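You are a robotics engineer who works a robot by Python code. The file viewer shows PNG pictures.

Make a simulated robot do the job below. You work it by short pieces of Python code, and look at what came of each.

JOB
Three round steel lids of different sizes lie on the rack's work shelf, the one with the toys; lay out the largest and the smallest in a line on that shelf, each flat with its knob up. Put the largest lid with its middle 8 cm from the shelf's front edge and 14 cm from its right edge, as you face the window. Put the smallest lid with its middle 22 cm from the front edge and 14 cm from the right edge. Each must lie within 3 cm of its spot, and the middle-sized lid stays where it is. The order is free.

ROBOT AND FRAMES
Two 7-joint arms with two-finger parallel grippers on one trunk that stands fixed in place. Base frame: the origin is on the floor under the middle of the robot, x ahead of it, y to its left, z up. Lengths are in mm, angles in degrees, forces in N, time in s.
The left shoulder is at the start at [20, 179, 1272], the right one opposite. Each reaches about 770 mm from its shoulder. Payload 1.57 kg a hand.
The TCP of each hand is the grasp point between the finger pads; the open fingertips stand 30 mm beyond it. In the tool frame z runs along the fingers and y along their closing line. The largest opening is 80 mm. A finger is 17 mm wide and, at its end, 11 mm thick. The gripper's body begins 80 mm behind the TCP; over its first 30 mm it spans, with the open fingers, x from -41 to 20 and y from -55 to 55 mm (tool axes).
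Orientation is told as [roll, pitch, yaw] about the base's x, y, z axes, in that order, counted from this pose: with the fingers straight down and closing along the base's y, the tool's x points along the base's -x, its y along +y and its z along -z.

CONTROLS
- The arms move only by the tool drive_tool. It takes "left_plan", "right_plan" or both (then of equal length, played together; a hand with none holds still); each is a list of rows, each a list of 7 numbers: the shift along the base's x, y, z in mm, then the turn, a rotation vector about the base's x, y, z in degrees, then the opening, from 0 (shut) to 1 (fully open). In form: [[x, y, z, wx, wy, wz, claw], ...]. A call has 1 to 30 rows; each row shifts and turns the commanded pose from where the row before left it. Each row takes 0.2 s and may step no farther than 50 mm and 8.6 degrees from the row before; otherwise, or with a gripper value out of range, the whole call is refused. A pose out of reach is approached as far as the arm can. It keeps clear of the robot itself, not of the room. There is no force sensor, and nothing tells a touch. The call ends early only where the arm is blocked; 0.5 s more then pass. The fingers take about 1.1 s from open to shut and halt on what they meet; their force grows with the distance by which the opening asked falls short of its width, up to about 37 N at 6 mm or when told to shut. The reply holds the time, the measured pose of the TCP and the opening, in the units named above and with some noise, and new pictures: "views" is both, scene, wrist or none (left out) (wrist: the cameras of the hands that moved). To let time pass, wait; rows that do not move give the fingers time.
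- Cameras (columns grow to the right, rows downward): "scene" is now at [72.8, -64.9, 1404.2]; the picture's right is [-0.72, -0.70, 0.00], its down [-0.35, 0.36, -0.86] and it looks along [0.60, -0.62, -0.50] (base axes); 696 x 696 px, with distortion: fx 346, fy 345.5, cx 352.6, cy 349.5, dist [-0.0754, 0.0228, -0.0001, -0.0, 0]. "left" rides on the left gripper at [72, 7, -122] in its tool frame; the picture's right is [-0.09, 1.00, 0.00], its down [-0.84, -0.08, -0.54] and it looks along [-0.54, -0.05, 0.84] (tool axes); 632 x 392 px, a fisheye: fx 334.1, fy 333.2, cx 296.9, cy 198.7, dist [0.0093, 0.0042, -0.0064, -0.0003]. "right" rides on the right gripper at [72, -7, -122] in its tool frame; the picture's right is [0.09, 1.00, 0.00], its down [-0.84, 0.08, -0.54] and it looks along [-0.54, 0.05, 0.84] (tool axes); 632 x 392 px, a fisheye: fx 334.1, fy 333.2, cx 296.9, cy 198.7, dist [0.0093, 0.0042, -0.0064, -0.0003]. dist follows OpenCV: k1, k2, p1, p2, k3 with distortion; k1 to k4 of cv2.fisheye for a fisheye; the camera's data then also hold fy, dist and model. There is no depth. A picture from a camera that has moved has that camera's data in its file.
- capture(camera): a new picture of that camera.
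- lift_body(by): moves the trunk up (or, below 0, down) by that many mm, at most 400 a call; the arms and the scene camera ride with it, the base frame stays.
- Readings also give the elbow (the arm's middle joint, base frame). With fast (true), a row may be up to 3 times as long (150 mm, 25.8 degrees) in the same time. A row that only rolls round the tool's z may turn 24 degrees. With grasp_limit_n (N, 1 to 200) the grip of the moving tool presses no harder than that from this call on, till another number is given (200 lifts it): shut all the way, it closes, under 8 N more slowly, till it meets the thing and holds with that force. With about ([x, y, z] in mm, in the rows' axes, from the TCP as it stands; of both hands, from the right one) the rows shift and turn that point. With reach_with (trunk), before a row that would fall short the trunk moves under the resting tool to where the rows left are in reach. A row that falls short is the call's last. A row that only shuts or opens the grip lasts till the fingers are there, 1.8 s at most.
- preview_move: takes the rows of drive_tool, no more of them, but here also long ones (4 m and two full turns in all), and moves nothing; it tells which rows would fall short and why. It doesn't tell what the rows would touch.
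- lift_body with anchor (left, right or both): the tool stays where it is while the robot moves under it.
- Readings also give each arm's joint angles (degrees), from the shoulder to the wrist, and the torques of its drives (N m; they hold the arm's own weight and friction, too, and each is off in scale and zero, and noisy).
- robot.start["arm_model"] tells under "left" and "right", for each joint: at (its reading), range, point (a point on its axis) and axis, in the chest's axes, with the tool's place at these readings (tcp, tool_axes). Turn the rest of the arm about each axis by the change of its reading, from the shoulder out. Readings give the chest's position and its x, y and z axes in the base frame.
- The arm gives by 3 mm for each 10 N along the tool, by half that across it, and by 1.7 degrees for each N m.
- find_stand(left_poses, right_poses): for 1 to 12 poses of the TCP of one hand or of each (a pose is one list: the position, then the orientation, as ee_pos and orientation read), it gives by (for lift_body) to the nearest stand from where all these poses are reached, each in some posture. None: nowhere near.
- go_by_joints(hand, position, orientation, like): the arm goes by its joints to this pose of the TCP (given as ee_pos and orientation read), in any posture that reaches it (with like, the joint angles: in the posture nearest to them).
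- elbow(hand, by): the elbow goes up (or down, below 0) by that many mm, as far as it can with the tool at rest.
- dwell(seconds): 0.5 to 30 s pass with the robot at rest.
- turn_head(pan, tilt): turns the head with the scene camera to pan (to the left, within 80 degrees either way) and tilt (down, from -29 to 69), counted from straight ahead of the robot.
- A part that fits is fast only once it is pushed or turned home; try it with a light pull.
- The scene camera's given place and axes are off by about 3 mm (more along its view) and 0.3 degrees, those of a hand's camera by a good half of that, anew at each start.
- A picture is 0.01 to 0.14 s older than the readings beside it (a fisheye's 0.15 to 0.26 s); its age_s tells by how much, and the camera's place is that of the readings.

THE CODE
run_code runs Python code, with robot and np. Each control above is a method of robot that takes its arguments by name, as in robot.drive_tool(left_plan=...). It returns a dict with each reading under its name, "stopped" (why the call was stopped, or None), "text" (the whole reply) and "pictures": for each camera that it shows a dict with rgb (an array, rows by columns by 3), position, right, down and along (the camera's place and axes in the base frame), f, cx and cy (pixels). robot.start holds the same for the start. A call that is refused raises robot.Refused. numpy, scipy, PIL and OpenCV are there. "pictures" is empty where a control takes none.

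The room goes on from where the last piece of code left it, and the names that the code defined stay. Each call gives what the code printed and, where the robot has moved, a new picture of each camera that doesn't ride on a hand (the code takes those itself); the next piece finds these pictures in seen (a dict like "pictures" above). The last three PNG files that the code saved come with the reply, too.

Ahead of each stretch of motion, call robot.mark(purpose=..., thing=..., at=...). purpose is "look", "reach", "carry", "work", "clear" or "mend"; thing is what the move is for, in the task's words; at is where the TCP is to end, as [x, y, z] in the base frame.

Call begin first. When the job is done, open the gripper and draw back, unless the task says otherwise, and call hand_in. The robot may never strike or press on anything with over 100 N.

Request:
begin()

```text
The code runs in /workdir/runs/start0.
time: 0.0
left_ee_pos: [398.1, -43.3, 1209.0]
left_orientation: [-0.1, -0.1, 0.1]
left_grip_width: 79.9
left_joint angles: [96.4, 6.9, -69.0, 80.7, 93.1, -112.5, 75.6]
left_joint torques: [13.96, 0.59, 4.36, 0.22, -0.03, -0.04, 0.04]
left_elbow: [309.6, 185.7, 1316.2]
right_ee_pos: [99.7, -420.4, 1239.2]
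right_orientation: [-0.1, 0.0, 0.0]
right_grip_width: 79.9
right_joint angles: [107.0, 8.0, 56.6, 124.8, 57.7, 103.8, 38.1]
right_joint torques: [7.2, -1.81, -4.58, -2.55, -0.02, -0.05, 0.01]
right_elbow: [289.4, -241.6, 1370.1]
trunk travel left (down, up): [-325.0, 245.0]
chest position: [-0.0, 0.3, 1270.9]
chest axes: [[1.0, 0.0002, 0.0], [-0.0002, 1.0, 0.0], [0.0, 0.0, 1.0]]
head pan, tilt: [-46.0, 30.3]
at 0 s; pictures: scene
```

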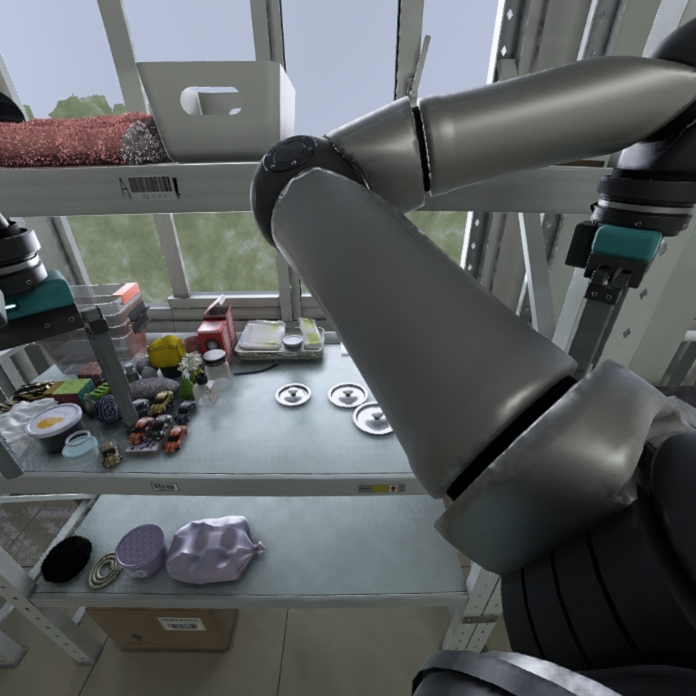

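```python
import json, cv2
from PIL import Image
print(robot.start.keys())
print(robot.start['arm_model'])
print(robot.start['text'])
p=robot.start['pictures']['scene']
print({k:v for k,v in p.items() if k!='rgb'})
P0=p
Image.fromarray(p['rgb']).resize((1392,1392),Image.LANCZOS).save('s0.png')
for c in ['left','right']:
    r=robot.capture(camera=c)
    q=r['pictures'][c]
    print({k:v for k,v in q.items() if k!='rgb'})
    Image.fromarray(q['rgb']).resize((1264,784),Image.LANCZOS).save(c+'0.png')
    globals()['P0'+c]=q
```

```text
dict_keys(['stopped', 'text', 'time', 'left_ee_pos', 'left_orientation', 'left_grip_width', 'left_joint angles', 'left_joint torques', 'left_elbow', 'right_ee_pos', 'right_orientation', 'right_grip_width', 'right_joint angles', 'right_joint torques', 'right_elbow', 'trunk travel left (down, up)', 'chest position', 'chest axes', 'head pan, tilt', 'pictures', 'arm_model'])
{'left': {'at': [96.39, 6.91, -68.95, 80.71, 93.06, -112.51, 75.58], 'range': [[-66.0, 170.0], [-23.0, 147.0], [-147.0, 147.0], [2.0, 144.0], [-164.0, 164.0], [-115.0, 115.0], [-172.0, 172.0]], 'point': [[20.0, 113.2, 0.0], [20.0, 179.2, 0.0], [106.2, 189.7, 9.7], [309.3, 188.0, 42.7], [356.3, 118.6, 77.0], [398.3, -45.0, 146.8], [398.3, -44.9, 91.8]], 'axis': [[0.0, -1.0, 0.0], [-0.1114, 0.0, 0.9938], [-0.9866, -0.1203, -0.1106], [0.1469, -0.3565, -0.9227], [-0.2298, 0.895, -0.3824], [-0.9686, -0.2488, -0.0002], [-0.0001, -0.0004, 1.0]], 'slides': [False, False, False, False, False, False, False], 'tcp': [398.3, -44.9, -63.2], 'tool_axes': [[-1.0, 0.0002, -0.0001], [0.0002, 1.0, 0.0004], [0.0001, 0.0004, -1.0]]}, 'right': {'at': [107.02, 7.97, 56.57, 124.84, 57.67, 103.81, 38.1], 'range': [[-66.0, 170.0], [-23.0, 147.0], [-147.0, 147.0], [2.0, 144.0], [-164.0, 164.0], [-115.0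, 115.0], [-172.0, 172.0]], 'point': [[20.0, -113.2, 0.0], [20.0, -179.2, 0.0], [102.7, -191.3, 25.3], [288.1, -243.0, 98.4], [240.0, -311.1, 133.6], [100.3, -420.6, 177.3], [100.3, -420.6, 122.3]], 'axis': [[0.0, -1.0, 0.0], [0.2927, 0.0, -0.9562], [0.947, -0.1386, 0.2898], [0.1712, -0.5456, -0.8204], [-0.7641, -0.5992, 0.239], [0.6171, -0.7868, 0.0003], [-0.0001, -0.0004, -1.0]], 'slides': [False, False, False, False, False, False, False], 'tcp': [100.3, -420.7, -32.7], 'tool_axes': [[-1.0, -0.0002, 0.0001], [-0.0002, 1.0, -0.0004], [-0.0001, -0.0004, -1.0]]}}
time: 0.0
left_ee_pos: [398.1, -43.3, 1209.0]
left_orientation: [-0.1, -0.1, 0.1]
left_grip_width: 79.9
left_joint angles: [96.4, 6.9, -69.0, 80.7, 93.1, -112.5, 75.6]
left_joint torques: [13.96, 0.59, 4.36, 0.22, -0.03, -0.04, 0.04]
left_elbow: [309.6, 185.7, 1316.2]
right_ee_pos: [99.7, -420.4, 1239.2]
right_orientation: [-0.1, 0.0, 0.0]
right_grip_width: 79.9
right_joint angles: [107.0, 8.0, 56.6, 124.8, 57.7, 103.8, 38.1]
right_joint torques: [7.2, -1.81, -4.58, -2.55, -0.02, -0.05, 0.01]
right_elbow: [289.4, -241.6, 1370.1]
trunk travel left (down, up): [-325.0, 245.0]
chest position: [-0.0, 0.3, 1270.9]
chest axes: [[1.0, 0.0002, 0.0], [-0.0002, 1.0, 0.0], [0.0, 0.0, 1.0]]
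head pan, tilt: [-46.0, 30.3]
{'position': array([  72.8,  -64.9, 1404.2]), 'right': array([-0.7186, -0.6954,  0.    ]), 'down': array([-0.351 ,  0.3627, -0.8633]), 'along': array([ 0.6003, -0.6203, -0.5048]), 'f': 346.0, 'cx': 352.6, 'cy': 349.5, 'fy': 345.5, 'dist': array([-0.0754,  0.0228, -0.0001, -0.    ,  0.    ]), 'model': 'radial', 'age_s': 0.081}
{'position': array([ 326.2,  -39.5, 1330.5]), 'right': array([0.0935, 0.9956, 0.0013]), 'down': array([ 0.8369, -0.0792,  0.5416]), 'along': array([ 0.5393, -0.0495, -0.8406]), 'f': 334.1, 'cx': 296.9, 'cy': 198.7, 'fy': 333.2, 'dist': array([ 0.0093,  0.0042, -0.0064, -0.0003]), 'model': 'fisheye', 'age_s': 0.192}
{'position': array([  28.7, -427.2, 1360.4]), 'right': array([-9.280e-02,  9.957e-01, -6.000e-04]), 'down': array([0.8369, 0.0783, 0.5417]), 'along': array([ 0.5394,  0.0498, -0.8406]), 'f': 334.1, 'cx': 296.9, 'cy': 198.7, 'fy': 333.2, 'dist': array([ 0.0093,  0.0042, -0.0064, -0.0003]), 'model': 'fisheye', 'age_s': 0.16}
at 0 s; pictures: s0.png, left0.png, right0.png
```

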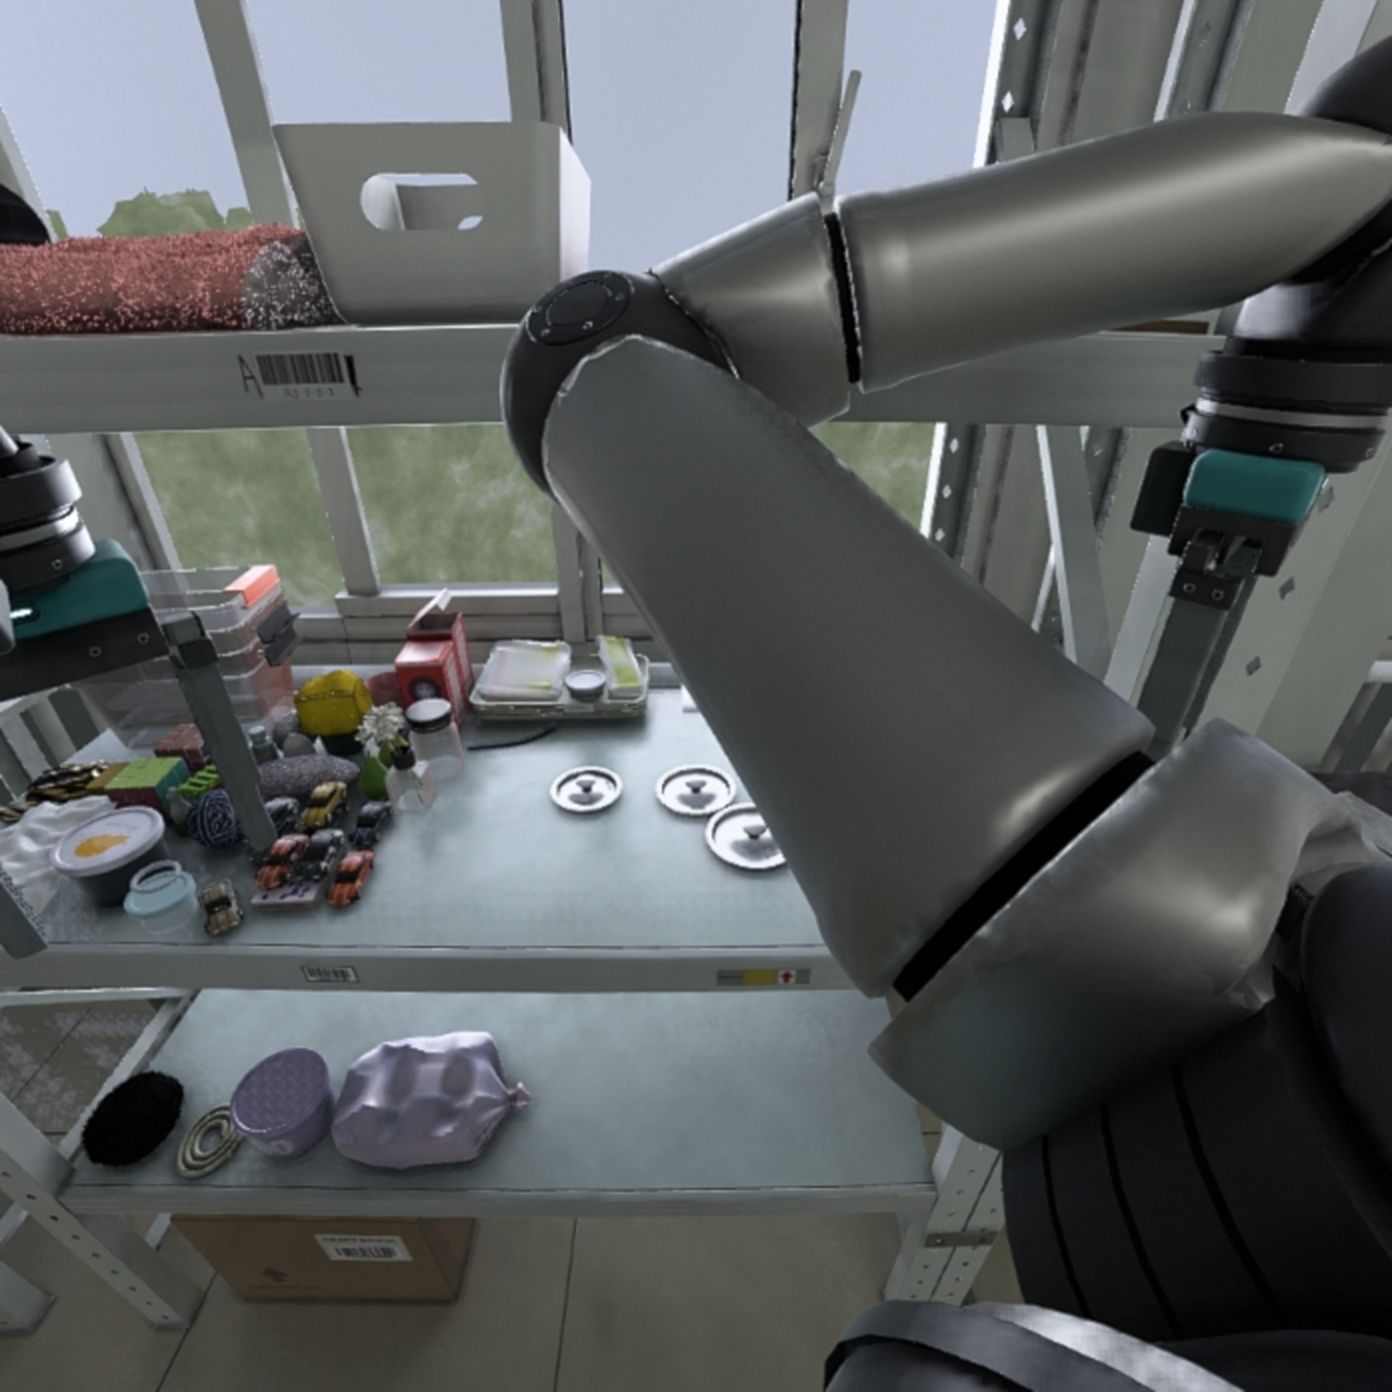

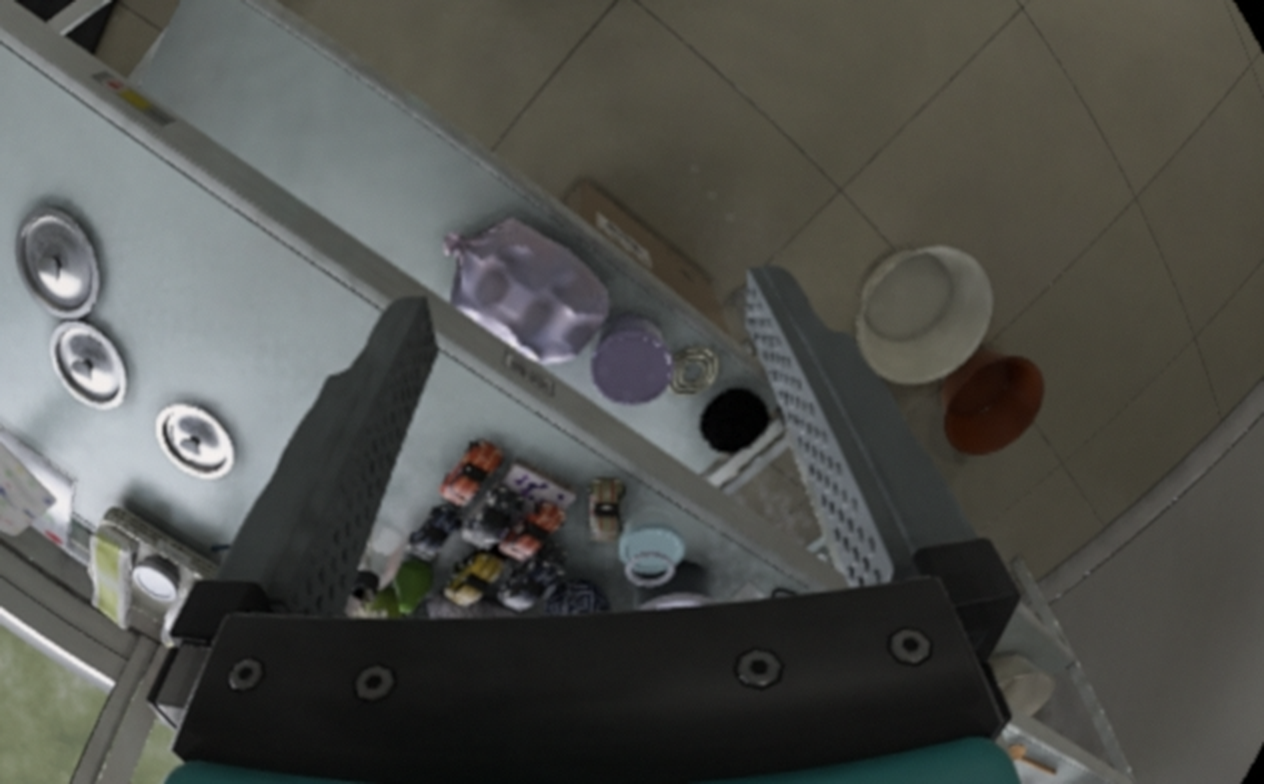

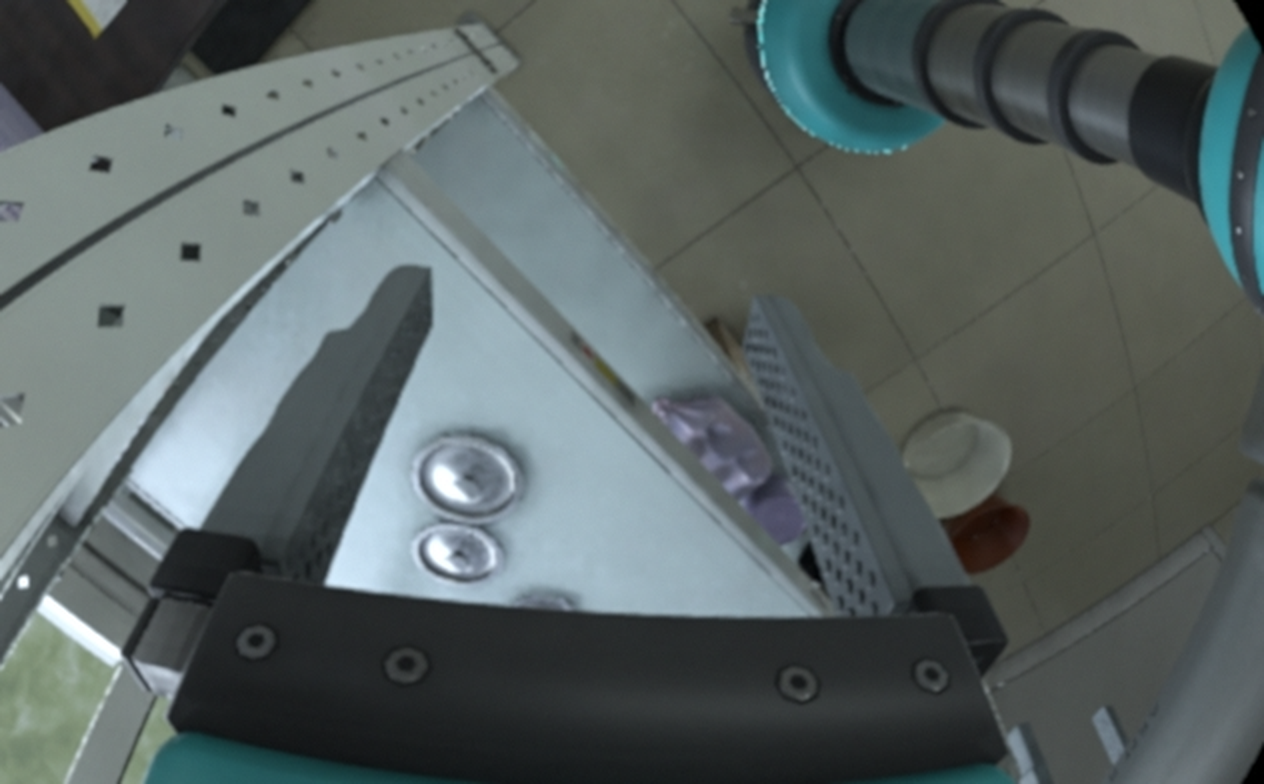

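```python
def Kmat(p): return np.array([[p['f'],0,p['cx']],[0,p['fy'],p['cy']],[0,0,1.]])
def Rcam(p):
    R=np.stack([p['right'],p['down'],p['along']],1).astype(float)
    u,s,vt=np.linalg.svd(R); return u@vt
def rays(p,uv):
    uv=np.array(uv,float).reshape(-1,1,2)
    if p['model']=='fisheye':
        n=cv2.fisheye.undistortPoints(uv,Kmat(p),np.array(p['dist'],float)).reshape(-1,2)
    else:
        n=cv2.undistortPointsIter(uv,Kmat(p),np.array(p['dist'],float),None,None,(3,100,1e-9)).reshape(-1,2)
    d=np.c_[n,np.ones(len(n))]@Rcam(p).T
    return d/np.linalg.norm(d,axis=1,keepdims=True)
def proj(p,X):
    X=np.array(X,float).reshape(-1,3)
    c=(X-p['position'])@Rcam(p)
    if p['model']=='fisheye':
        r=np.hypot(c[:,0],c[:,1]); th=np.arctan2(r,c[:,2]); k=p['dist']
        td=th*(1+k[0]*th**2+k[1]*th**4+k[2]*th**6+k[3]*th**8)
        return np.c_[p['f']*td*c[:,0]/r+p['cx'],p['fy']*td*c[:,1]/r+p['cy']]
    return cv2.projectPoints(c.reshape(-1,1,3),np.zeros(3),np.zeros(3),Kmat(p),np.array(p['dist'],float))[0].reshape(-1,2)
def onz(p,uv,z):
    d=rays(p,uv); t=(z-p['position'][2])/d[:,2]
    return p['position']+d*t[:,None]
def tri(obs):
    A=np.zeros((3,3));b=np.zeros(3)
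    for p,uv in obs:
        d=rays(p,uv)[0];M=np.eye(3)-np.outer(d,d);A+=M;b+=M@p['position']
    X=np.linalg.solve(A,b)
    return X,[np.round(proj(p,X)[0]-np.array(uv),1) for p,uv in obs]
def crop(p,x0,y0,x1,y1,s,name,pts=None,grid=10):
    im=cv2.resize(p['rgb'][y0:y1,x0:x1],None,fx=s,fy=s,interpolation=cv2.INTER_CUBIC).copy()
    if grid:
        for x in range((x0//grid+1)*grid,x1,grid):
            X=int((x-x0+.5)*s);cv2.line(im,(X,0),(X,8),(255,255,0),1);cv2.putText(im,str(x),(X-12,22),0,.4,(255,255,0),1)
        for y in range((y0//grid+1)*grid,y1,grid):
            Y=int((y-y0+.5)*s);cv2.line(im,(0,Y),(8,Y),(255,255,0),1);cv2.putText(im,str(y),(10,Y+4),0,.4,(255,255,0),1)
    if pts is not None:
        for u,v in pts:
            if np.isfinite(u) and abs(u)<1e4 and abs(v)<1e4: cv2.circle(im,(int((u-x0+.5)*s),int((v-y0+.5)*s)),1,(255,0,0),-1)
    Image.fromarray(im).save(name)
crop(P0,265,360,405,450,9,'a.png')
crop(P0left,0,90,130,250,7,'b.png')
crop(P0right,190,200,300,310,9,'c.png')
```

```text
at 0 s; pictures: a.png, b.png, c.png
```

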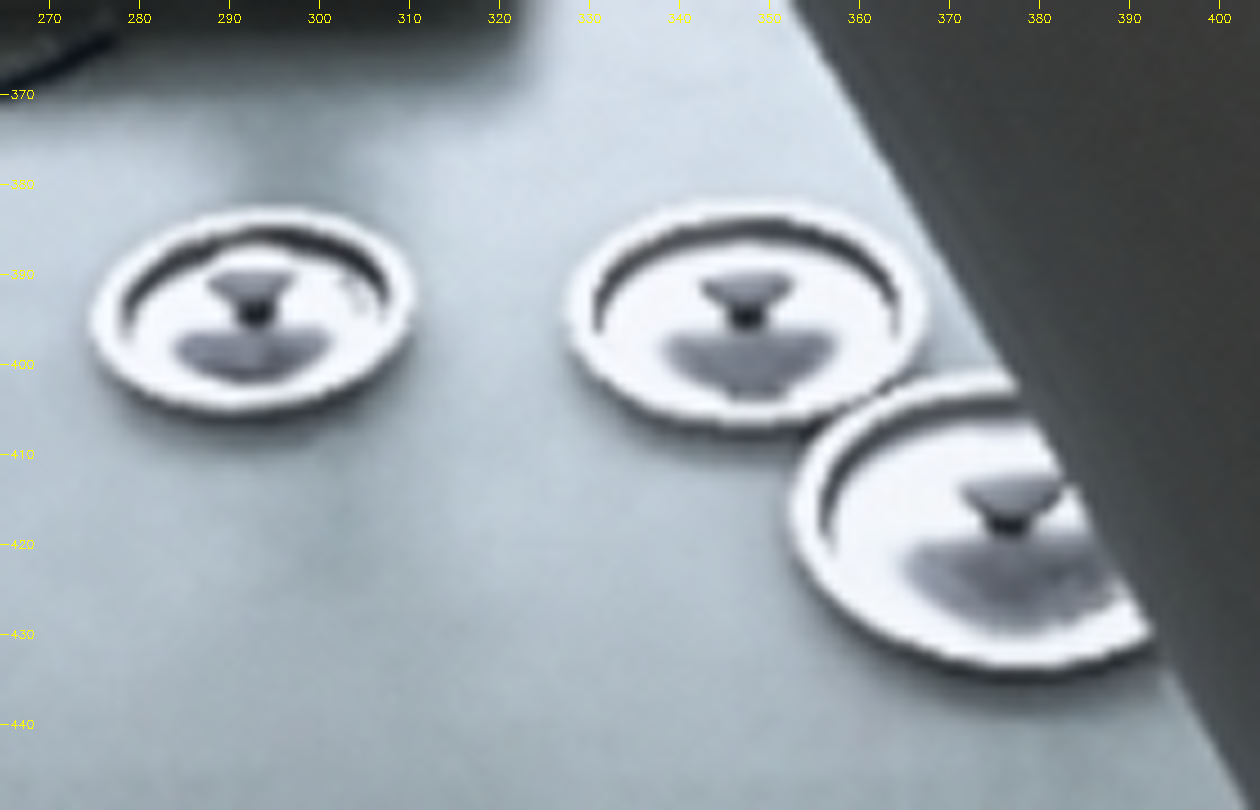

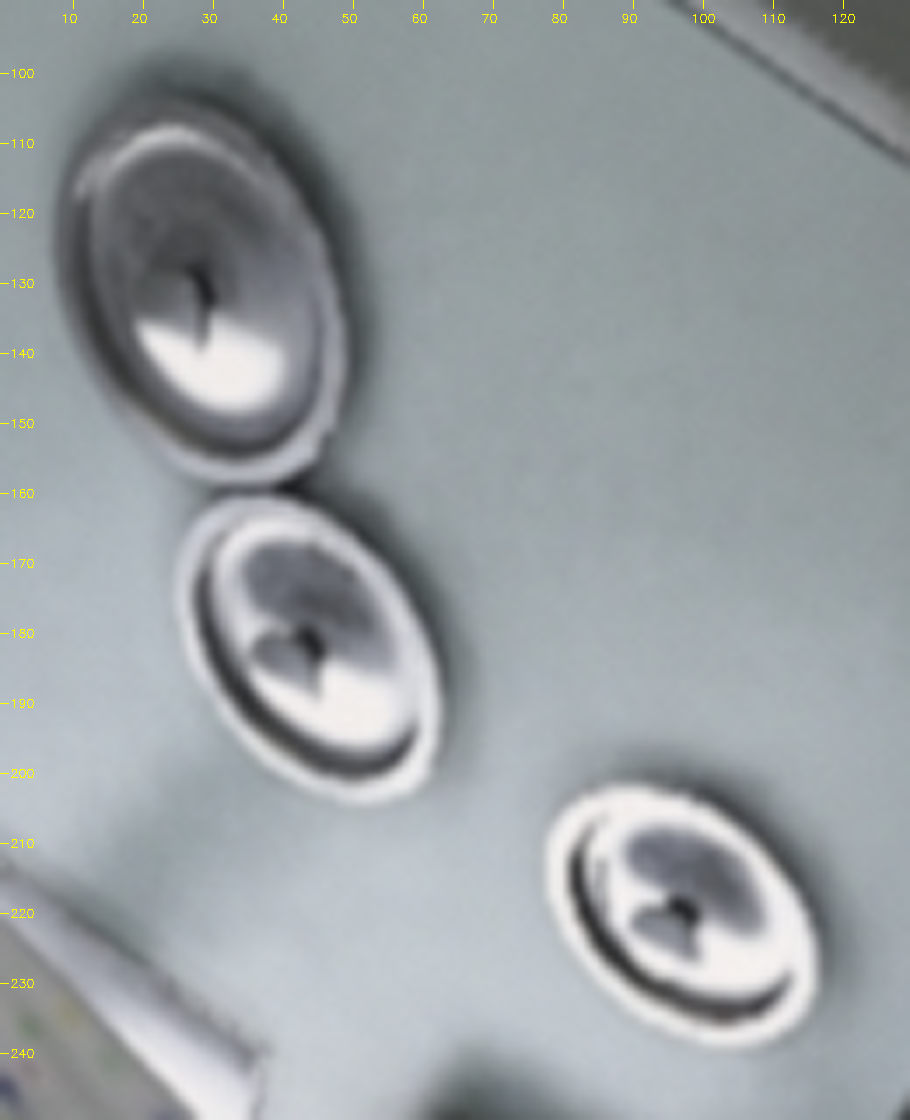

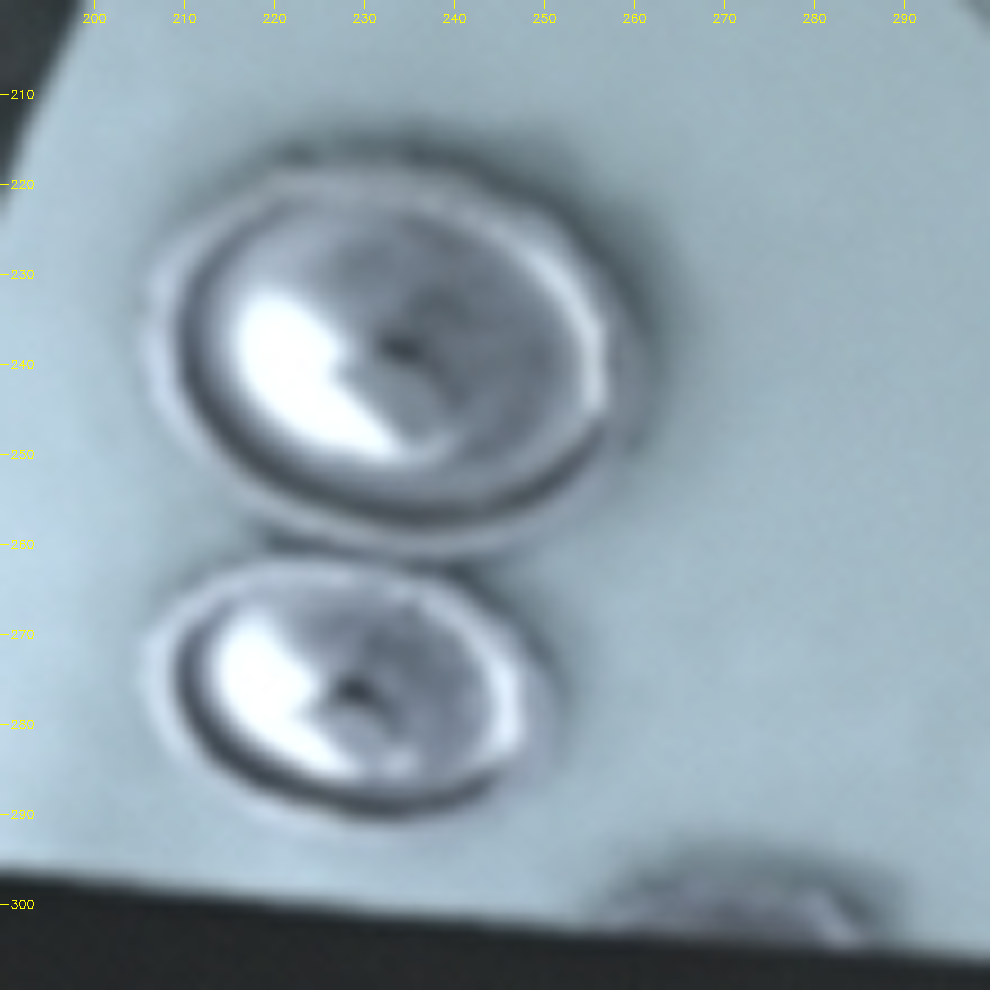

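```python
print('small stem',tri([(P0,(293,394.3)),(P0left,(97.4,219.6))]))
print('mid stem',tri([(P0,(347.5,394.5)),(P0left,(44.3,181.7)),(P0right,(229,276.5))]))
print('large stem',tri([(P0,(376.7,417.6)),(P0left,(28.7,130.7)),(P0right,(234,238.3))]))
from scipy.optimize import least_squares
def cv(x0,y0,s,pts): return [(x0+X/s-.5,y0+Y/s-.5) for X,Y in pts]
rim={'small':[(P0,cv(265,360,9,[(90,322),(130,258),(200,218),(270,206),(350,221),(400,255),(416,300),(385,355),(310,397),(230,410),(150,395),(105,362)])),
   (P0left,cv(0,90,7,[(547,865),(565,812),(625,784),(700,797),(770,847),(812,920),(817,975),(790,1028),(730,1046),(660,1028),(595,980),(558,920)]))],
 'mid':[(P0,cv(265,360,9,[(567,310),(595,250),(660,211),(745,198),(830,211),(900,253),(927,312),(905,365),(830,413),(750,425),(670,412),(595,370)])),
   (P0left,cv(0,90,7,[(178,585),(195,520),(250,495),(320,512),(390,575),(432,660),(440,730),(418,785),(365,803),(295,780),(230,722),(190,650)])),
   (P0right,cv(190,200,9,[(142,665),(175,602),(250,566),(340,562),(450,585),(525,640),(555,710),(520,790),(400,838),(270,818),(180,755)]))],
 'large':[(P0,cv(265,360,9,[(789,510),(810,445),(870,400),(940,376),(1005,370),(810,575),(870,630),(950,661),(1030,668),(1100,656),(1145,637)])),
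   (P0left,cv(0,90,7,[(55,250),(75,150),(150,95),(230,118),(305,205),(342,320),(335,420),(300,468),(240,484),(170,455),(100,380)])),
   (P0right,cv(190,200,9,[(142,330),(180,235),(270,180),(370,166),(500,200),(600,265),(642,370),(610,470),(530,533),(420,553),(290,528),(190,450)]))]}
def fitrim(obs,x0):
    def res(x):
        return np.concatenate([np.linalg.norm(onz(p,uv,x[2])[:,:2]-x[:2],axis=1)-x[3] for p,uv in obs])
    s=least_squares(res,x0); return s.x.round(1),np.std(s.fun).round(2)
for k in rim: print(k,fitrim(rim[k],[400,-550,900,40]))
crop(P0,150,460,450,520,4,'a.png',grid=20)
crop(P0left,0,0,300,220,4,'b.png',grid=20)
crop(P0right,20,20,340,300,4,'c.png',grid=20)
```

```text
small stem (array([ 602.37686017, -416.83283742,  919.85544863]), [array([-0.4,  1.3]), array([-1.2,  1.2])])
mid stem (array([ 522.98536699, -517.38052296,  903.82740228]), [array([1.3, 2.1]), array([-0.2,  1.3]), array([0.1, 1.7])])
large stem (array([ 422.8742054 , -505.01964475,  902.56511471]), [array([1.4, 2.3]), array([-0.2,  0.9]), array([-0.1,  2.2])])
small (array([ 599.4, -413.1,  927.1,   40.5]), np.float64(3.13))
mid (array([ 523.5, -518.4,  907.2,   46.7]), np.float64(4.19))
large (array([ 423.9, -506.2,  906.8,   51.6]), np.float64(3.9))
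at 0 s; pictures: a.png, b.png, c.png
```

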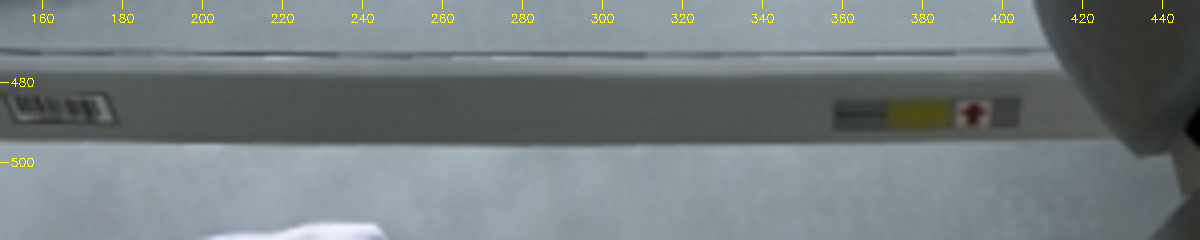

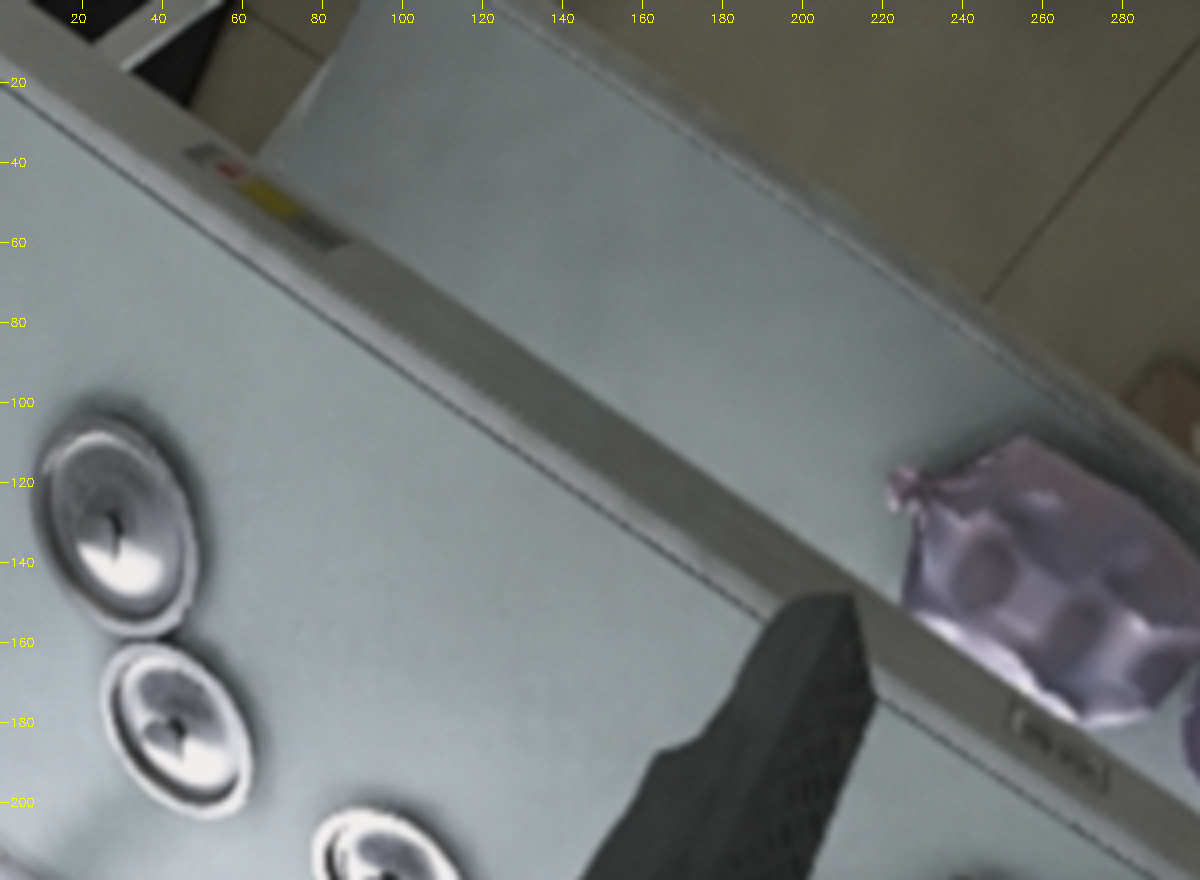

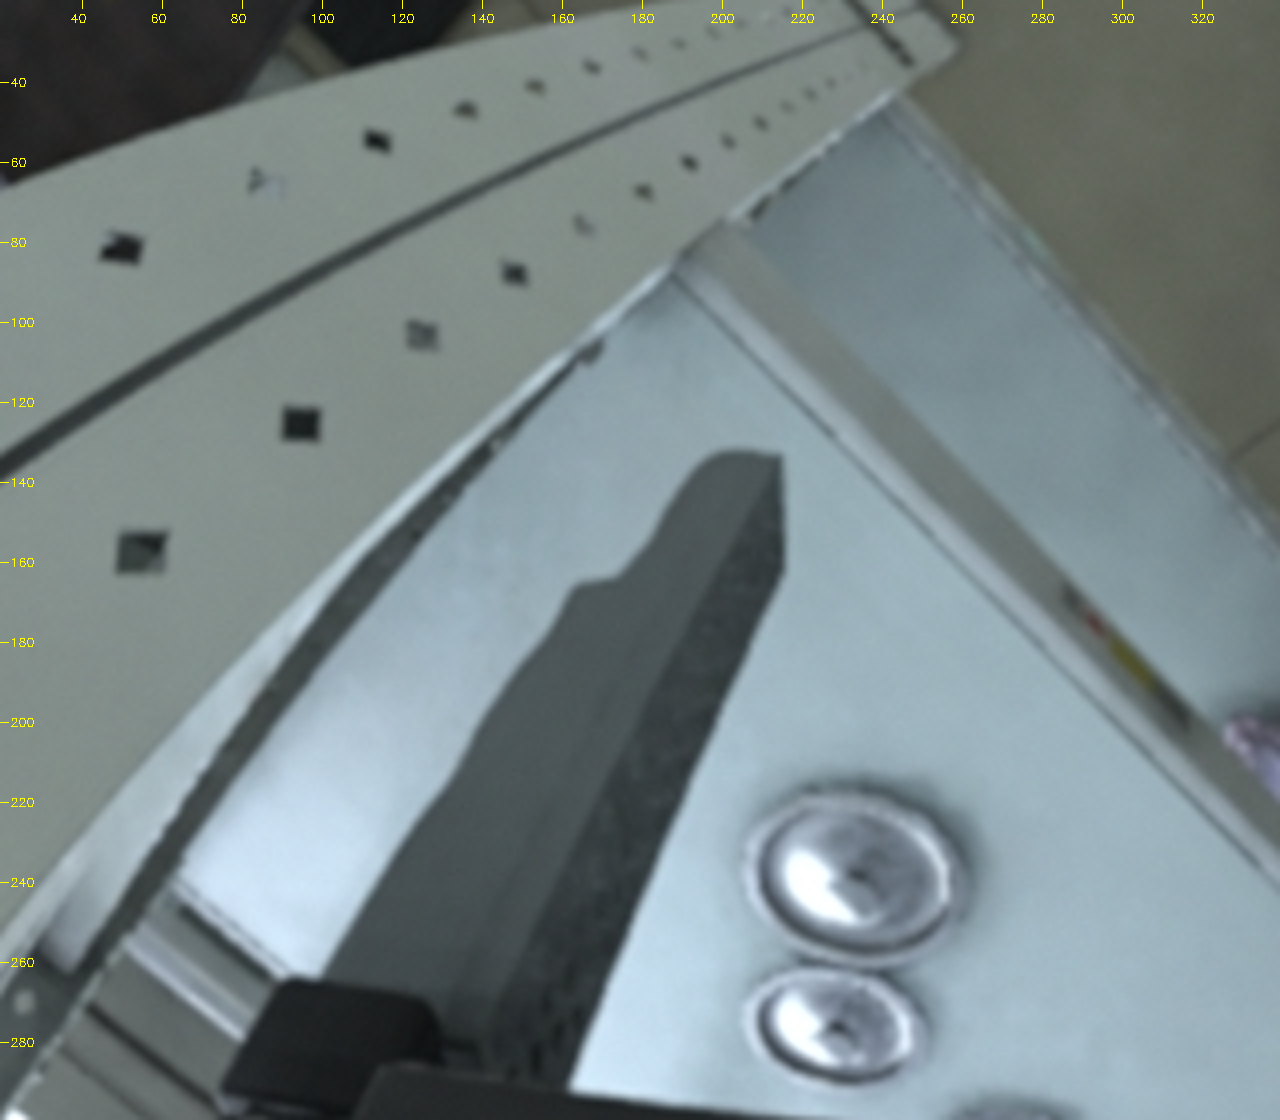

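```python
print('arrow',tri([(P0,(392.7,488)),(P0left,(56.8,42)),(P0right,(293,175))]))
print('yellow',tri([(P0,(379.3,488)),(P0left,(67,49)),(P0right,(302,185))]))
print('barcode',tri([(P0,(164.5,486.5)),(P0left,(264.5,186.3))]))
fs=cv(150,460,4,[(60,52),(350,55),(620,56),(900,53),(1020,50)])
fl=cv(0,0,4,[(2,89),(200,230),(400,370),(600,508),(750,612),(890,703),(1150,875)])
fr=cv(20,20,4,[(675,280),(830,430),(1000,603),(1260,865)])
rr=cv(20,20,4,[(603,355),(500,455),(400,570),(300,700),(200,840)])
for z in [890,900,910]:
    print(z)
    for p,uv in [(P0,fs),(P0left,fl),(P0right,fr),(P0right,rr)]:
        X=onz(p,uv,z)[:,:2];c=X.mean(0);u,s,vt=np.linalg.svd(X-c);d=vt[0];n=np.array([d[1],-d[0]]);n*=np.sign(n@c)
        print(' ang',np.degrees(np.arctan2(n[1],n[0])).round(2),'dist',(n@c).round(1),'res',((X-c)@n).round(1), X[0].round(),X[-1].round())
def ortho(p,z,xr,yr,s=1.):
    xs=np.arange(xr[1],xr[0],-1/s);ys=np.arange(yr[1],yr[0],-1/s)
    Xg,Yg=np.meshgrid(xs,ys,indexing='ij')
    uv=proj(p,np.c_[Xg.ravel(),Yg.ravel(),np.full(Xg.size,z)]).reshape(*Xg.shape,2).astype(np.float32)
    return cv2.remap(p['rgb'],uv[...,0],uv[...,1],cv2.INTER_CUBIC)
ims=[ortho(p,900,(0,800),(-1000,-200),.7) for p in (P0,P0left,P0right)]
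Image.fromarray(np.hstack(ims)).save('a.png')
```

```text
arrow (array([ 298.77611966, -408.36604603,  873.91920045]), [array([2.3, 1.9]), array([0.2, 1. ]), array([0.3, 2.1])])
yellow (array([ 316.01482938, -391.27303971,  874.34684749]), [array([2.2, 2. ]), array([0.1, 1.3]), array([0.4, 1.9])])
barcode (array([ 573.75267541, -111.55637198,  903.86383138]), [array([-0.5,  0.5]), array([-0.6,  0.2])])
890
 ang -45.15 dist 526.5 res [ 0.2  0.  -0.4 -0.2  0.4] [ 620. -126.] [ 304. -441.]
 ang -44.67 dist 518.6 res [ 0.3 -0.2 -0.3 -0.2  0.7 -0.3  0.1] [ 223. -513.] [645. -85.]
 ang -44.74 dist 514.8 res [ 0.7 -0.8 -0.1  0.3] [ 155. -576.] [ 404. -324.]
 ang -135.02 dist 299.4 res [-2.2  1.2  1.7  0.4 -1.1] [ 185. -606.] [ 454. -876.]
900
 ang -45.15 dist 518.1 res [ 0.2  0.  -0.4 -0.2  0.4] [ 609. -125.] [ 299. -434.]
 ang -44.67 dist 512.7 res [ 0.3 -0.2 -0.3 -0.2  0.7 -0.3  0.1] [ 225. -502.] [638. -84.]
 ang -44.74 dist 510.7 res [ 0.7 -0.8 -0.1  0.2] [ 152. -573.] [ 396. -326.]
 ang -135.02 dist 299.0 res [-2.1  1.2  1.7  0.4 -1.1] [ 182. -602.] [ 445. -867.]
910
 ang -45.15 dist 509.8 res [ 0.2  0.  -0.4 -0.2  0.4] [ 599. -124.] [ 295. -426.]
 ang -44.67 dist 506.8 res [ 0.3 -0.2 -0.3 -0.2  0.6 -0.3  0.1] [ 227. -491.] [631. -83.]
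 ang -44.74 dist 506.5 res [ 0.7 -0.8 -0.1  0.2] [ 150. -570.] [ 388. -328.]
 ang -135.02 dist 298.6 res [-2.1  1.1  1.6  0.4 -1. ] [ 179. -598.] [ 436. -857.]
at 0 s; pictures: a.png
```

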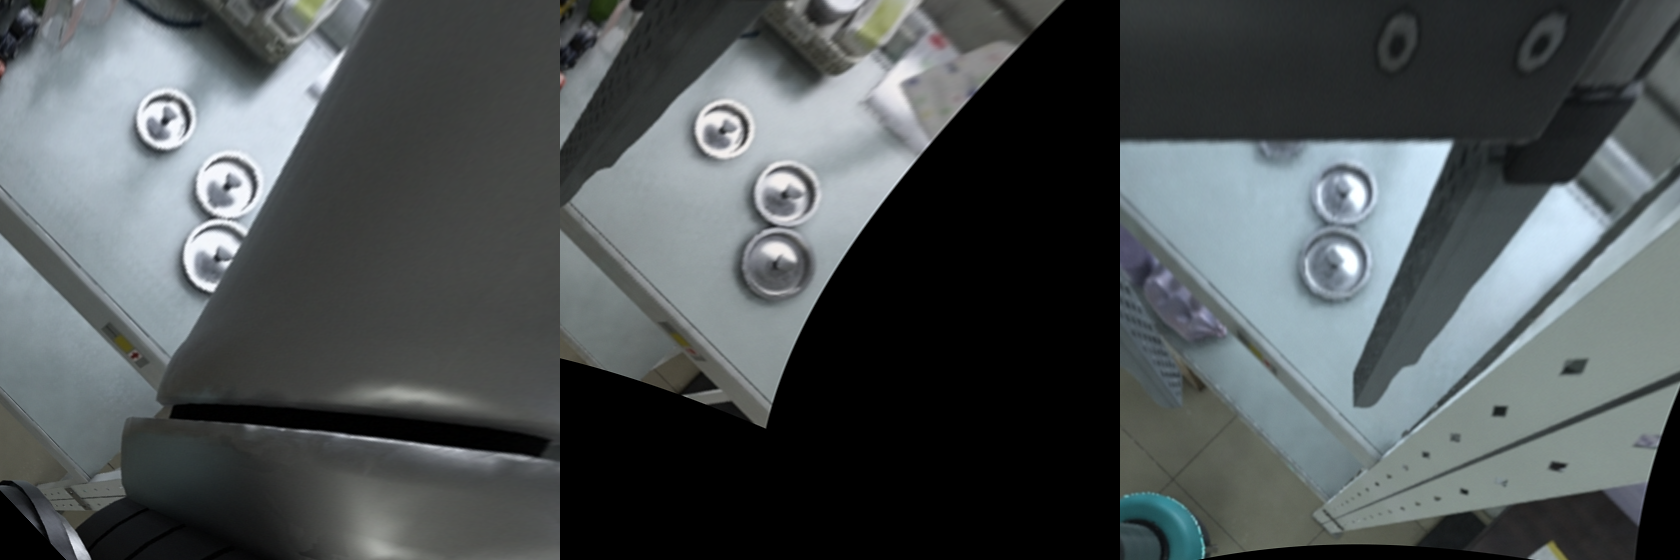

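```python
from scipy.spatial.transform import Rotation as Rot, Slerp
ang=np.radians(-44.9)
Dv=np.array([np.cos(ang),np.sin(ang),0]);Rv=np.array([np.sin(ang),-np.cos(ang),0]);Zv=np.array([0,0,1.])
def rk(X): X=np.array(X,float); return np.stack([X@Dv,X@Rv,X[...,2]],-1)
def bs(d,r,z): return d*Dv+r*Rv+z*Zv
T0=np.diag([-1.,1,-1])
def Rori(o): return Rot.from_euler('xyz',o,degrees=True)
def Rtool(o): return Rori(o).as_matrix()@T0
AM=robot.start['arm_model']['right']
def fk(q,chest=np.array([0,0,1271.])):
    R=np.eye(3);t=np.zeros(3);pts=[]
    for i in range(7):
        pt=np.array(AM['point'][i]);a=np.array(AM['axis'][i]);a=a/np.linalg.norm(a)
        pts.append(R@pt+t+chest)
        Ri=Rot.from_rotvec(a*np.radians(q[i]-AM['at'][i])).as_matrix()
        t=R@(pt-Ri@pt)+t;R=R@Ri
    return R@np.array(AM['tcp'])+t+chest,R@np.array(AM['tool_axes']).T,np.array(pts)
# upper beam
for uv in [(60,216),(200,213),(440,210),(60,167),(200,163),(560,168)]:
    d=rays(P0,uv)[0];t=(500-P0['position']@Dv)/(d@Dv);print(uv,rk(P0['position']+t*d).round())
# post edge in right cam
for uv in cv(20,20,4,[(0,920),(340,570),(670,262),(890,95)]):
    d=rays(P0right,uv)[0];t=(495-P0right['position']@Dv)/(d@Dv);print('post',rk(P0right['position']+t*d).round())
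for k,c in dict(s=(612,-424,900),m=(523,-518,900),l=(424,-506,900)).items(): print(k,rk(c).round())
print(proj(P0,[P0right['position'],P0left['position']]))
def rows_path(p0,o0,wps,claw0,step=35,astep=6):
    # wps: list of (pos, ori, claw); straight pieces
    rows=[];p=np.array(p0,float);R=Rori(o0);c=claw0
    for P,O,C in wps:
        P=np.array(P,float);R1=Rori(O);rv=(R1*R.inv()).as_rotvec(degrees=True)
        n=int(max(1,np.ceil(np.linalg.norm(P-p)/step),np.ceil(np.linalg.norm(rv)/astep)))
        for i in range(n): rows.append([*((P-p)/n),*(rv/n),c+(C-c)*(i+1)/n])
        p,R,c=P,R1,C
    return [[float(v) for v in r] for r in rows]
S=robot.start
Os=[0,-35,-25]
zt=Rtool(Os)[:,2]
G=np.array([612,-424,925.])-22*zt
rows=rows_path(S['right_ee_pos'],S['right_orientation'],[(bs(470,100,1080),[0,-20,-20],.8),(G-70*zt,Os,.6),(G,Os,.6)],1)
print(len(rows));r=robot.preview_move(right_plan=rows);print(r)
```

```text
(60, 216) [ 500. -329. 1347.]
(200, 213) [ 500. -167. 1346.]
(440, 210) [ 500.   99. 1347.]
(60, 167) [ 500. -309. 1397.]
(200, 163) [ 500. -157. 1396.]
(560, 168) [ 500.  225. 1393.]
post [ 495.  303. 1263.]
post [ 495.  300. 1159.]
post [495. 303. 934.]
post [495. 304. 448.]
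s [ 733. -132.  900.]
m [736.  -2. 900.]
l [658.  59. 900.]
[[770.35320663 234.53922113]
 [-21.72643477 319.30198617]]
18
{'stopped': None, 'text': 'every row is in reach', 'every row is in reach': '', 'pictures': {}}
at 0 s; pictures: scene
```

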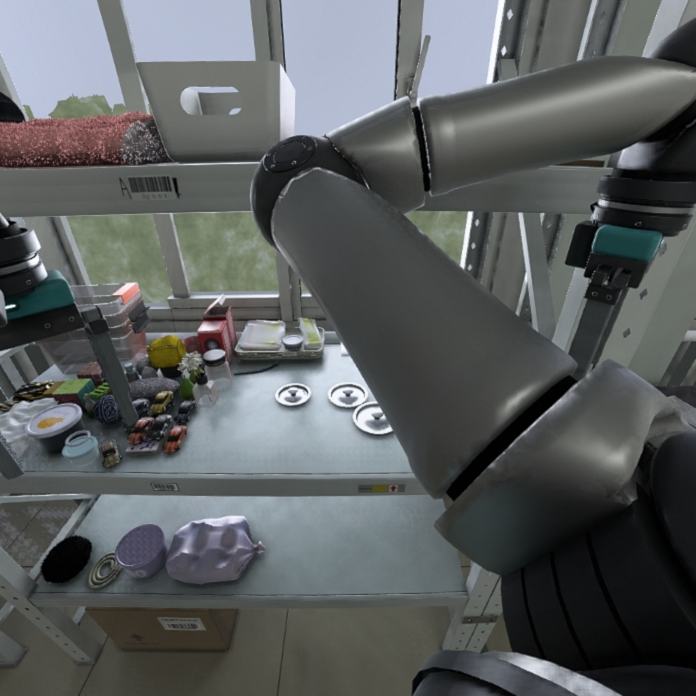

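```python
from scipy.interpolate import CubicSpline
def smooth_rows(p0,o0,c0,wps,n,ease=True):
    # spline through waypoints (pos, ori, claw), eased speed
    Ps=np.array([p0]+[w[0] for w in wps],float);Os_=np.array([o0]+[w[1] for w in wps],float);Cs=np.array([c0]+[w[2] for w in wps],float)
    s=np.r_[0,np.cumsum(np.maximum(np.linalg.norm(np.diff(Ps,axis=0),axis=1),1))];s/=s[-1]
    from scipy.interpolate import PchipInterpolator as PI
    fp,fo,fc=PI(s,Ps),PI(s,Os_),PI(s,Cs)
    w=np.ones(n)
    if ease and n>=6: w[0]=.45;w[1]=.8;w[-1]=.35;w[-2]=.65;w[-3]=.9
    elif ease and n>=3: w[0]=.7;w[-1]=.5
    u=np.r_[0,np.cumsum(w)]/w.sum()
    P=fp(u);O=fo(u);C=np.clip(fc(u),0,1)
    rows=[]
    for i in range(n):
        rv=(Rori(O[i+1])*Rori(O[i]).inv()).as_rotvec(degrees=True)
        rows.append([float(v) for v in [*(P[i+1]-P[i]),*rv,C[i+1]]])
    return rows,P,O
lo=np.array(AM['range'])[:,0];hi=np.array(AM['range'])[:,1]
def ik(P,O,q0,chest=np.array([0,0,1271.])):
    Rt=Rtool(O)
    def res(q):
        p,R,_=fk(q,chest);return np.r_[p-P,Rot.from_matrix(R@Rt.T).as_rotvec(degrees=True)*3,(q-q0)*.02]
    return least_squares(res,np.clip(q0,lo+1.1,hi-1.1),bounds=(lo+1,hi-1)).x
for tilt in (20,25,30,35):
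    O=[0,-tilt,-25];zt=Rtool(O)[:,2];G=np.array([612,-424,925.])-22*zt
    rows,P,OO=smooth_rows(S['right_ee_pos'],S['right_orientation'],1,[(bs(450,120,1090),[0,-tilt*.55,-14],.8),(G-90*zt,O,.6),(G,O,.6)],18)
    print(tilt,robot.preview_move(right_plan=rows)['text'])
q=np.array(S['right_joint angles'])
for p_,o_ in zip(P,OO):
    q=ik(p_,o_,q);t,R,pts=fk(q)
    print(rk(p_).round(),q.round(),'elbow',rk(pts[3]).round(),'wrist',rk(pts[5]).round(),np.linalg.norm(t-p_).round(1))
```

```text
20 right hand would fall short: row 17, 18 (row 17: joint 7 at its end (1 is at the shoulder); short by 11.0 mm and 0.0 degrees; the last pose is in reach with the trunk moved by -100.0 mm; with reach_with the robot looks for a place from which the rows are in reach)
25 every row is in reach
30 every row is in reach
35 every row is in reach
[ 367.  227. 1239.] [107.   8.  56. 125.  58. 104.  38.] elbow [ 375.  -31. 1370.] wrist [ 367.  227. 1449.] 0.0
[ 373.  219. 1223.] [105.   7.  59. 127.  61. 104.  40.] elbow [ 376.  -37. 1361.] wrist [ 367.  224. 1433.] 0.0
[ 383.  204. 1195.] [103.   5.  64. 131.  67. 104.  43.] elbow [ 374.  -47. 1346.] wrist [ 368.  217. 1404.] 0.0
[ 397.  184. 1162.] [ 99.   2.  70. 135.  77. 103.  48.] elbow [ 369.  -62. 1327.] wrist [ 370.  205. 1369.] 0.0
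[ 413.  163. 1132.] [ 96.  -2.  77. 138.  86. 102.  54.] elbow [ 359.  -78. 1309.] wrist [ 374.  191. 1337.] 0.0
[ 431.  142. 1108.] [ 94.  -6.  83. 139.  96. 101.  60.] elbow [ 347.  -94. 1295.] wrist [ 381.  174. 1309.] 0.0
[ 450.  120. 1090.] [ 93. -10.  87. 138. 104.  98.  67.] elbow [ 332. -108. 1286.] wrist [ 391.  156. 1288.] 0.0
[ 472.   96. 1078.] [ 92. -14.  91. 136. 110.  94.  75.] elbow [ 316. -121. 1280.] wrist [ 404.  134. 1273.] 0.0
[ 498.   69. 1069.] [ 91. -18.  93. 132. 115.  90.  83.] elbow [ 300. -133. 1276.] wrist [ 421.  108. 1260.] 0.0
[ 527.   39. 1062.] [ 91. -21.  95. 127. 119.  84.  91.] elbow [ 287. -141. 1272.] wrist [ 441.   80. 1250.] 0.0
[ 556.    9. 1056.] [ 94. -22. 101. 120. 121.  75.  97.] elbow [ 280. -144. 1286.] wrist [ 462.   50. 1240.] 0.0
[ 585.  -22. 1051.] [ 96. -22. 105. 112. 121.  67. 102.] elbow [ 280. -144. 1294.] wrist [ 485.   20. 1230.] 0.0
[ 614.  -50. 1044.] [ 95. -21. 106. 104. 121.  61. 110.] elbow [ 282. -143. 1287.] wrist [ 507.   -9. 1220.] 0.0
[ 640.  -77. 1036.] [ 93. -20. 106.  95. 120.  56. 116.] elbow [ 289. -139. 1278.] wrist [ 529.  -36. 1209.] 0.0
[ 662.  -99. 1024.] [ 91. -18. 106.  86. 118.  51. 123.] elbow [ 299. -133. 1268.] wrist [ 549.  -58. 1197.] 0.0
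[ 681. -116. 1008.] [ 88. -14. 106.  76. 115.  48. 129.] elbow [ 312. -124. 1254.] wrist [ 567.  -75. 1180.] 0.0
[ 700. -124.  980.] [ 84. -10. 106.  66. 114.  44. 134.] elbow [ 330. -107. 1234.] wrist [ 587.  -83. 1152.] 0.0
[ 714. -126.  956.] [ 81.  -5. 106.  56. 112.  41. 139.] elbow [ 345.  -89. 1216.] wrist [ 601.  -85. 1128.] 0.0
[ 721. -127.  943.] [ 78.  -2. 106.  50. 110.  40. 143.] elbow [ 353.  -77. 1205.] wrist [ 608.  -86. 1115.] 0.0
at 0 s; pictures: scene
```

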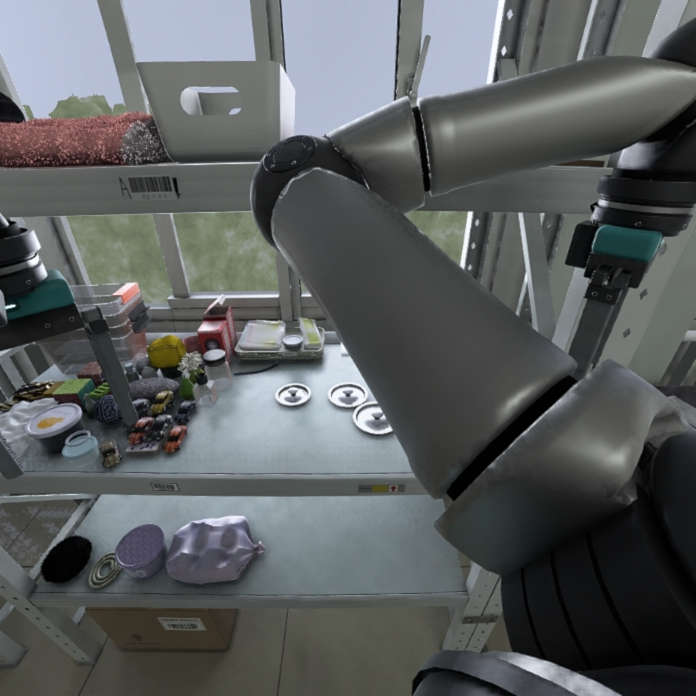

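```python
Os=[0,-30,-25];zt=Rtool(Os)[:,2];G=np.array([612,-424,925.])-22*zt
pre=G-75*zt
rows,P,OO=smooth_rows(S['right_ee_pos'],S['right_orientation'],1,[(bs(440,130,1070),[0,-15,-13],.85),(bs(590,-40,1030),[0,-27,-23],.7),(pre,Os,.6)],16)
print(np.linalg.norm(np.array(rows)[:,:3],axis=1).round(),np.linalg.norm(np.array(rows)[:,3:6],axis=1).round(1))
pv=robot.preview_move(right_plan=rows)['text'];print(pv)
if pv=='every row is in reach':
    robot.mark(purpose='reach',thing='smallest lid',at=[float(v) for v in G])
    r1=robot.drive_tool(right_plan=rows,views='wrist')
    print(r1['text'])
    H1=robot.capture(camera='right')['pictures']['right']
    Image.fromarray(H1['rgb']).resize((1264,784),Image.LANCZOS).save('a.png')
```

```text
[21. 37. 45. 41. 37. 33. 34. 38. 41. 43. 42. 40. 40. 36. 26. 14.] [1.9 3.3 4.  3.8 3.6 3.3 3.2 3.1 3.  2.7 2.3 1.7 1.4 1.  0.6 0.2]
every row is in reach
time: 3.9
left_ee_pos: [398.1, -43.2, 1209.0]
left_orientation: [-0.1, -0.1, 0.1]
left_grip_width: 79.9
left_joint angles: [96.3, 6.9, -69.0, 80.8, 93.0, -112.5, 75.6]
left_joint torques: [14.06, 0.12, 4.61, -0.13, -0.08, -0.03, 0.06]
left_elbow: [307.0, 187.0, 1314.3]
right_ee_pos: [567.1, -402.8, 1008.6]
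right_orientation: [0.0, -30.1, -24.7]
right_grip_width: 48.2
right_joint angles: [86.4, -10.9, 101.4, 68.6, 108.8, 53.4, 138.2]
right_joint torques: [14.12, 0.66, -5.38, -0.57, 0.31, -0.44, -0.04]
right_elbow: [309.1, -149.2, 1248.0]
right joints allow a turn about the tool's z of: [30.0, -340.0]
trunk travel left (down, up): [-325.0, 245.0]
chest position: [-0.0, 0.3, 1271.3]
chest axes: [[1.0, 0.0, 0.0], [0.0, 1.0, 0.0], [0.0, 0.0, 1.0]]
head pan, tilt: [-45.9, 30.3]
at 4 s; pictures: scene, a.png
```

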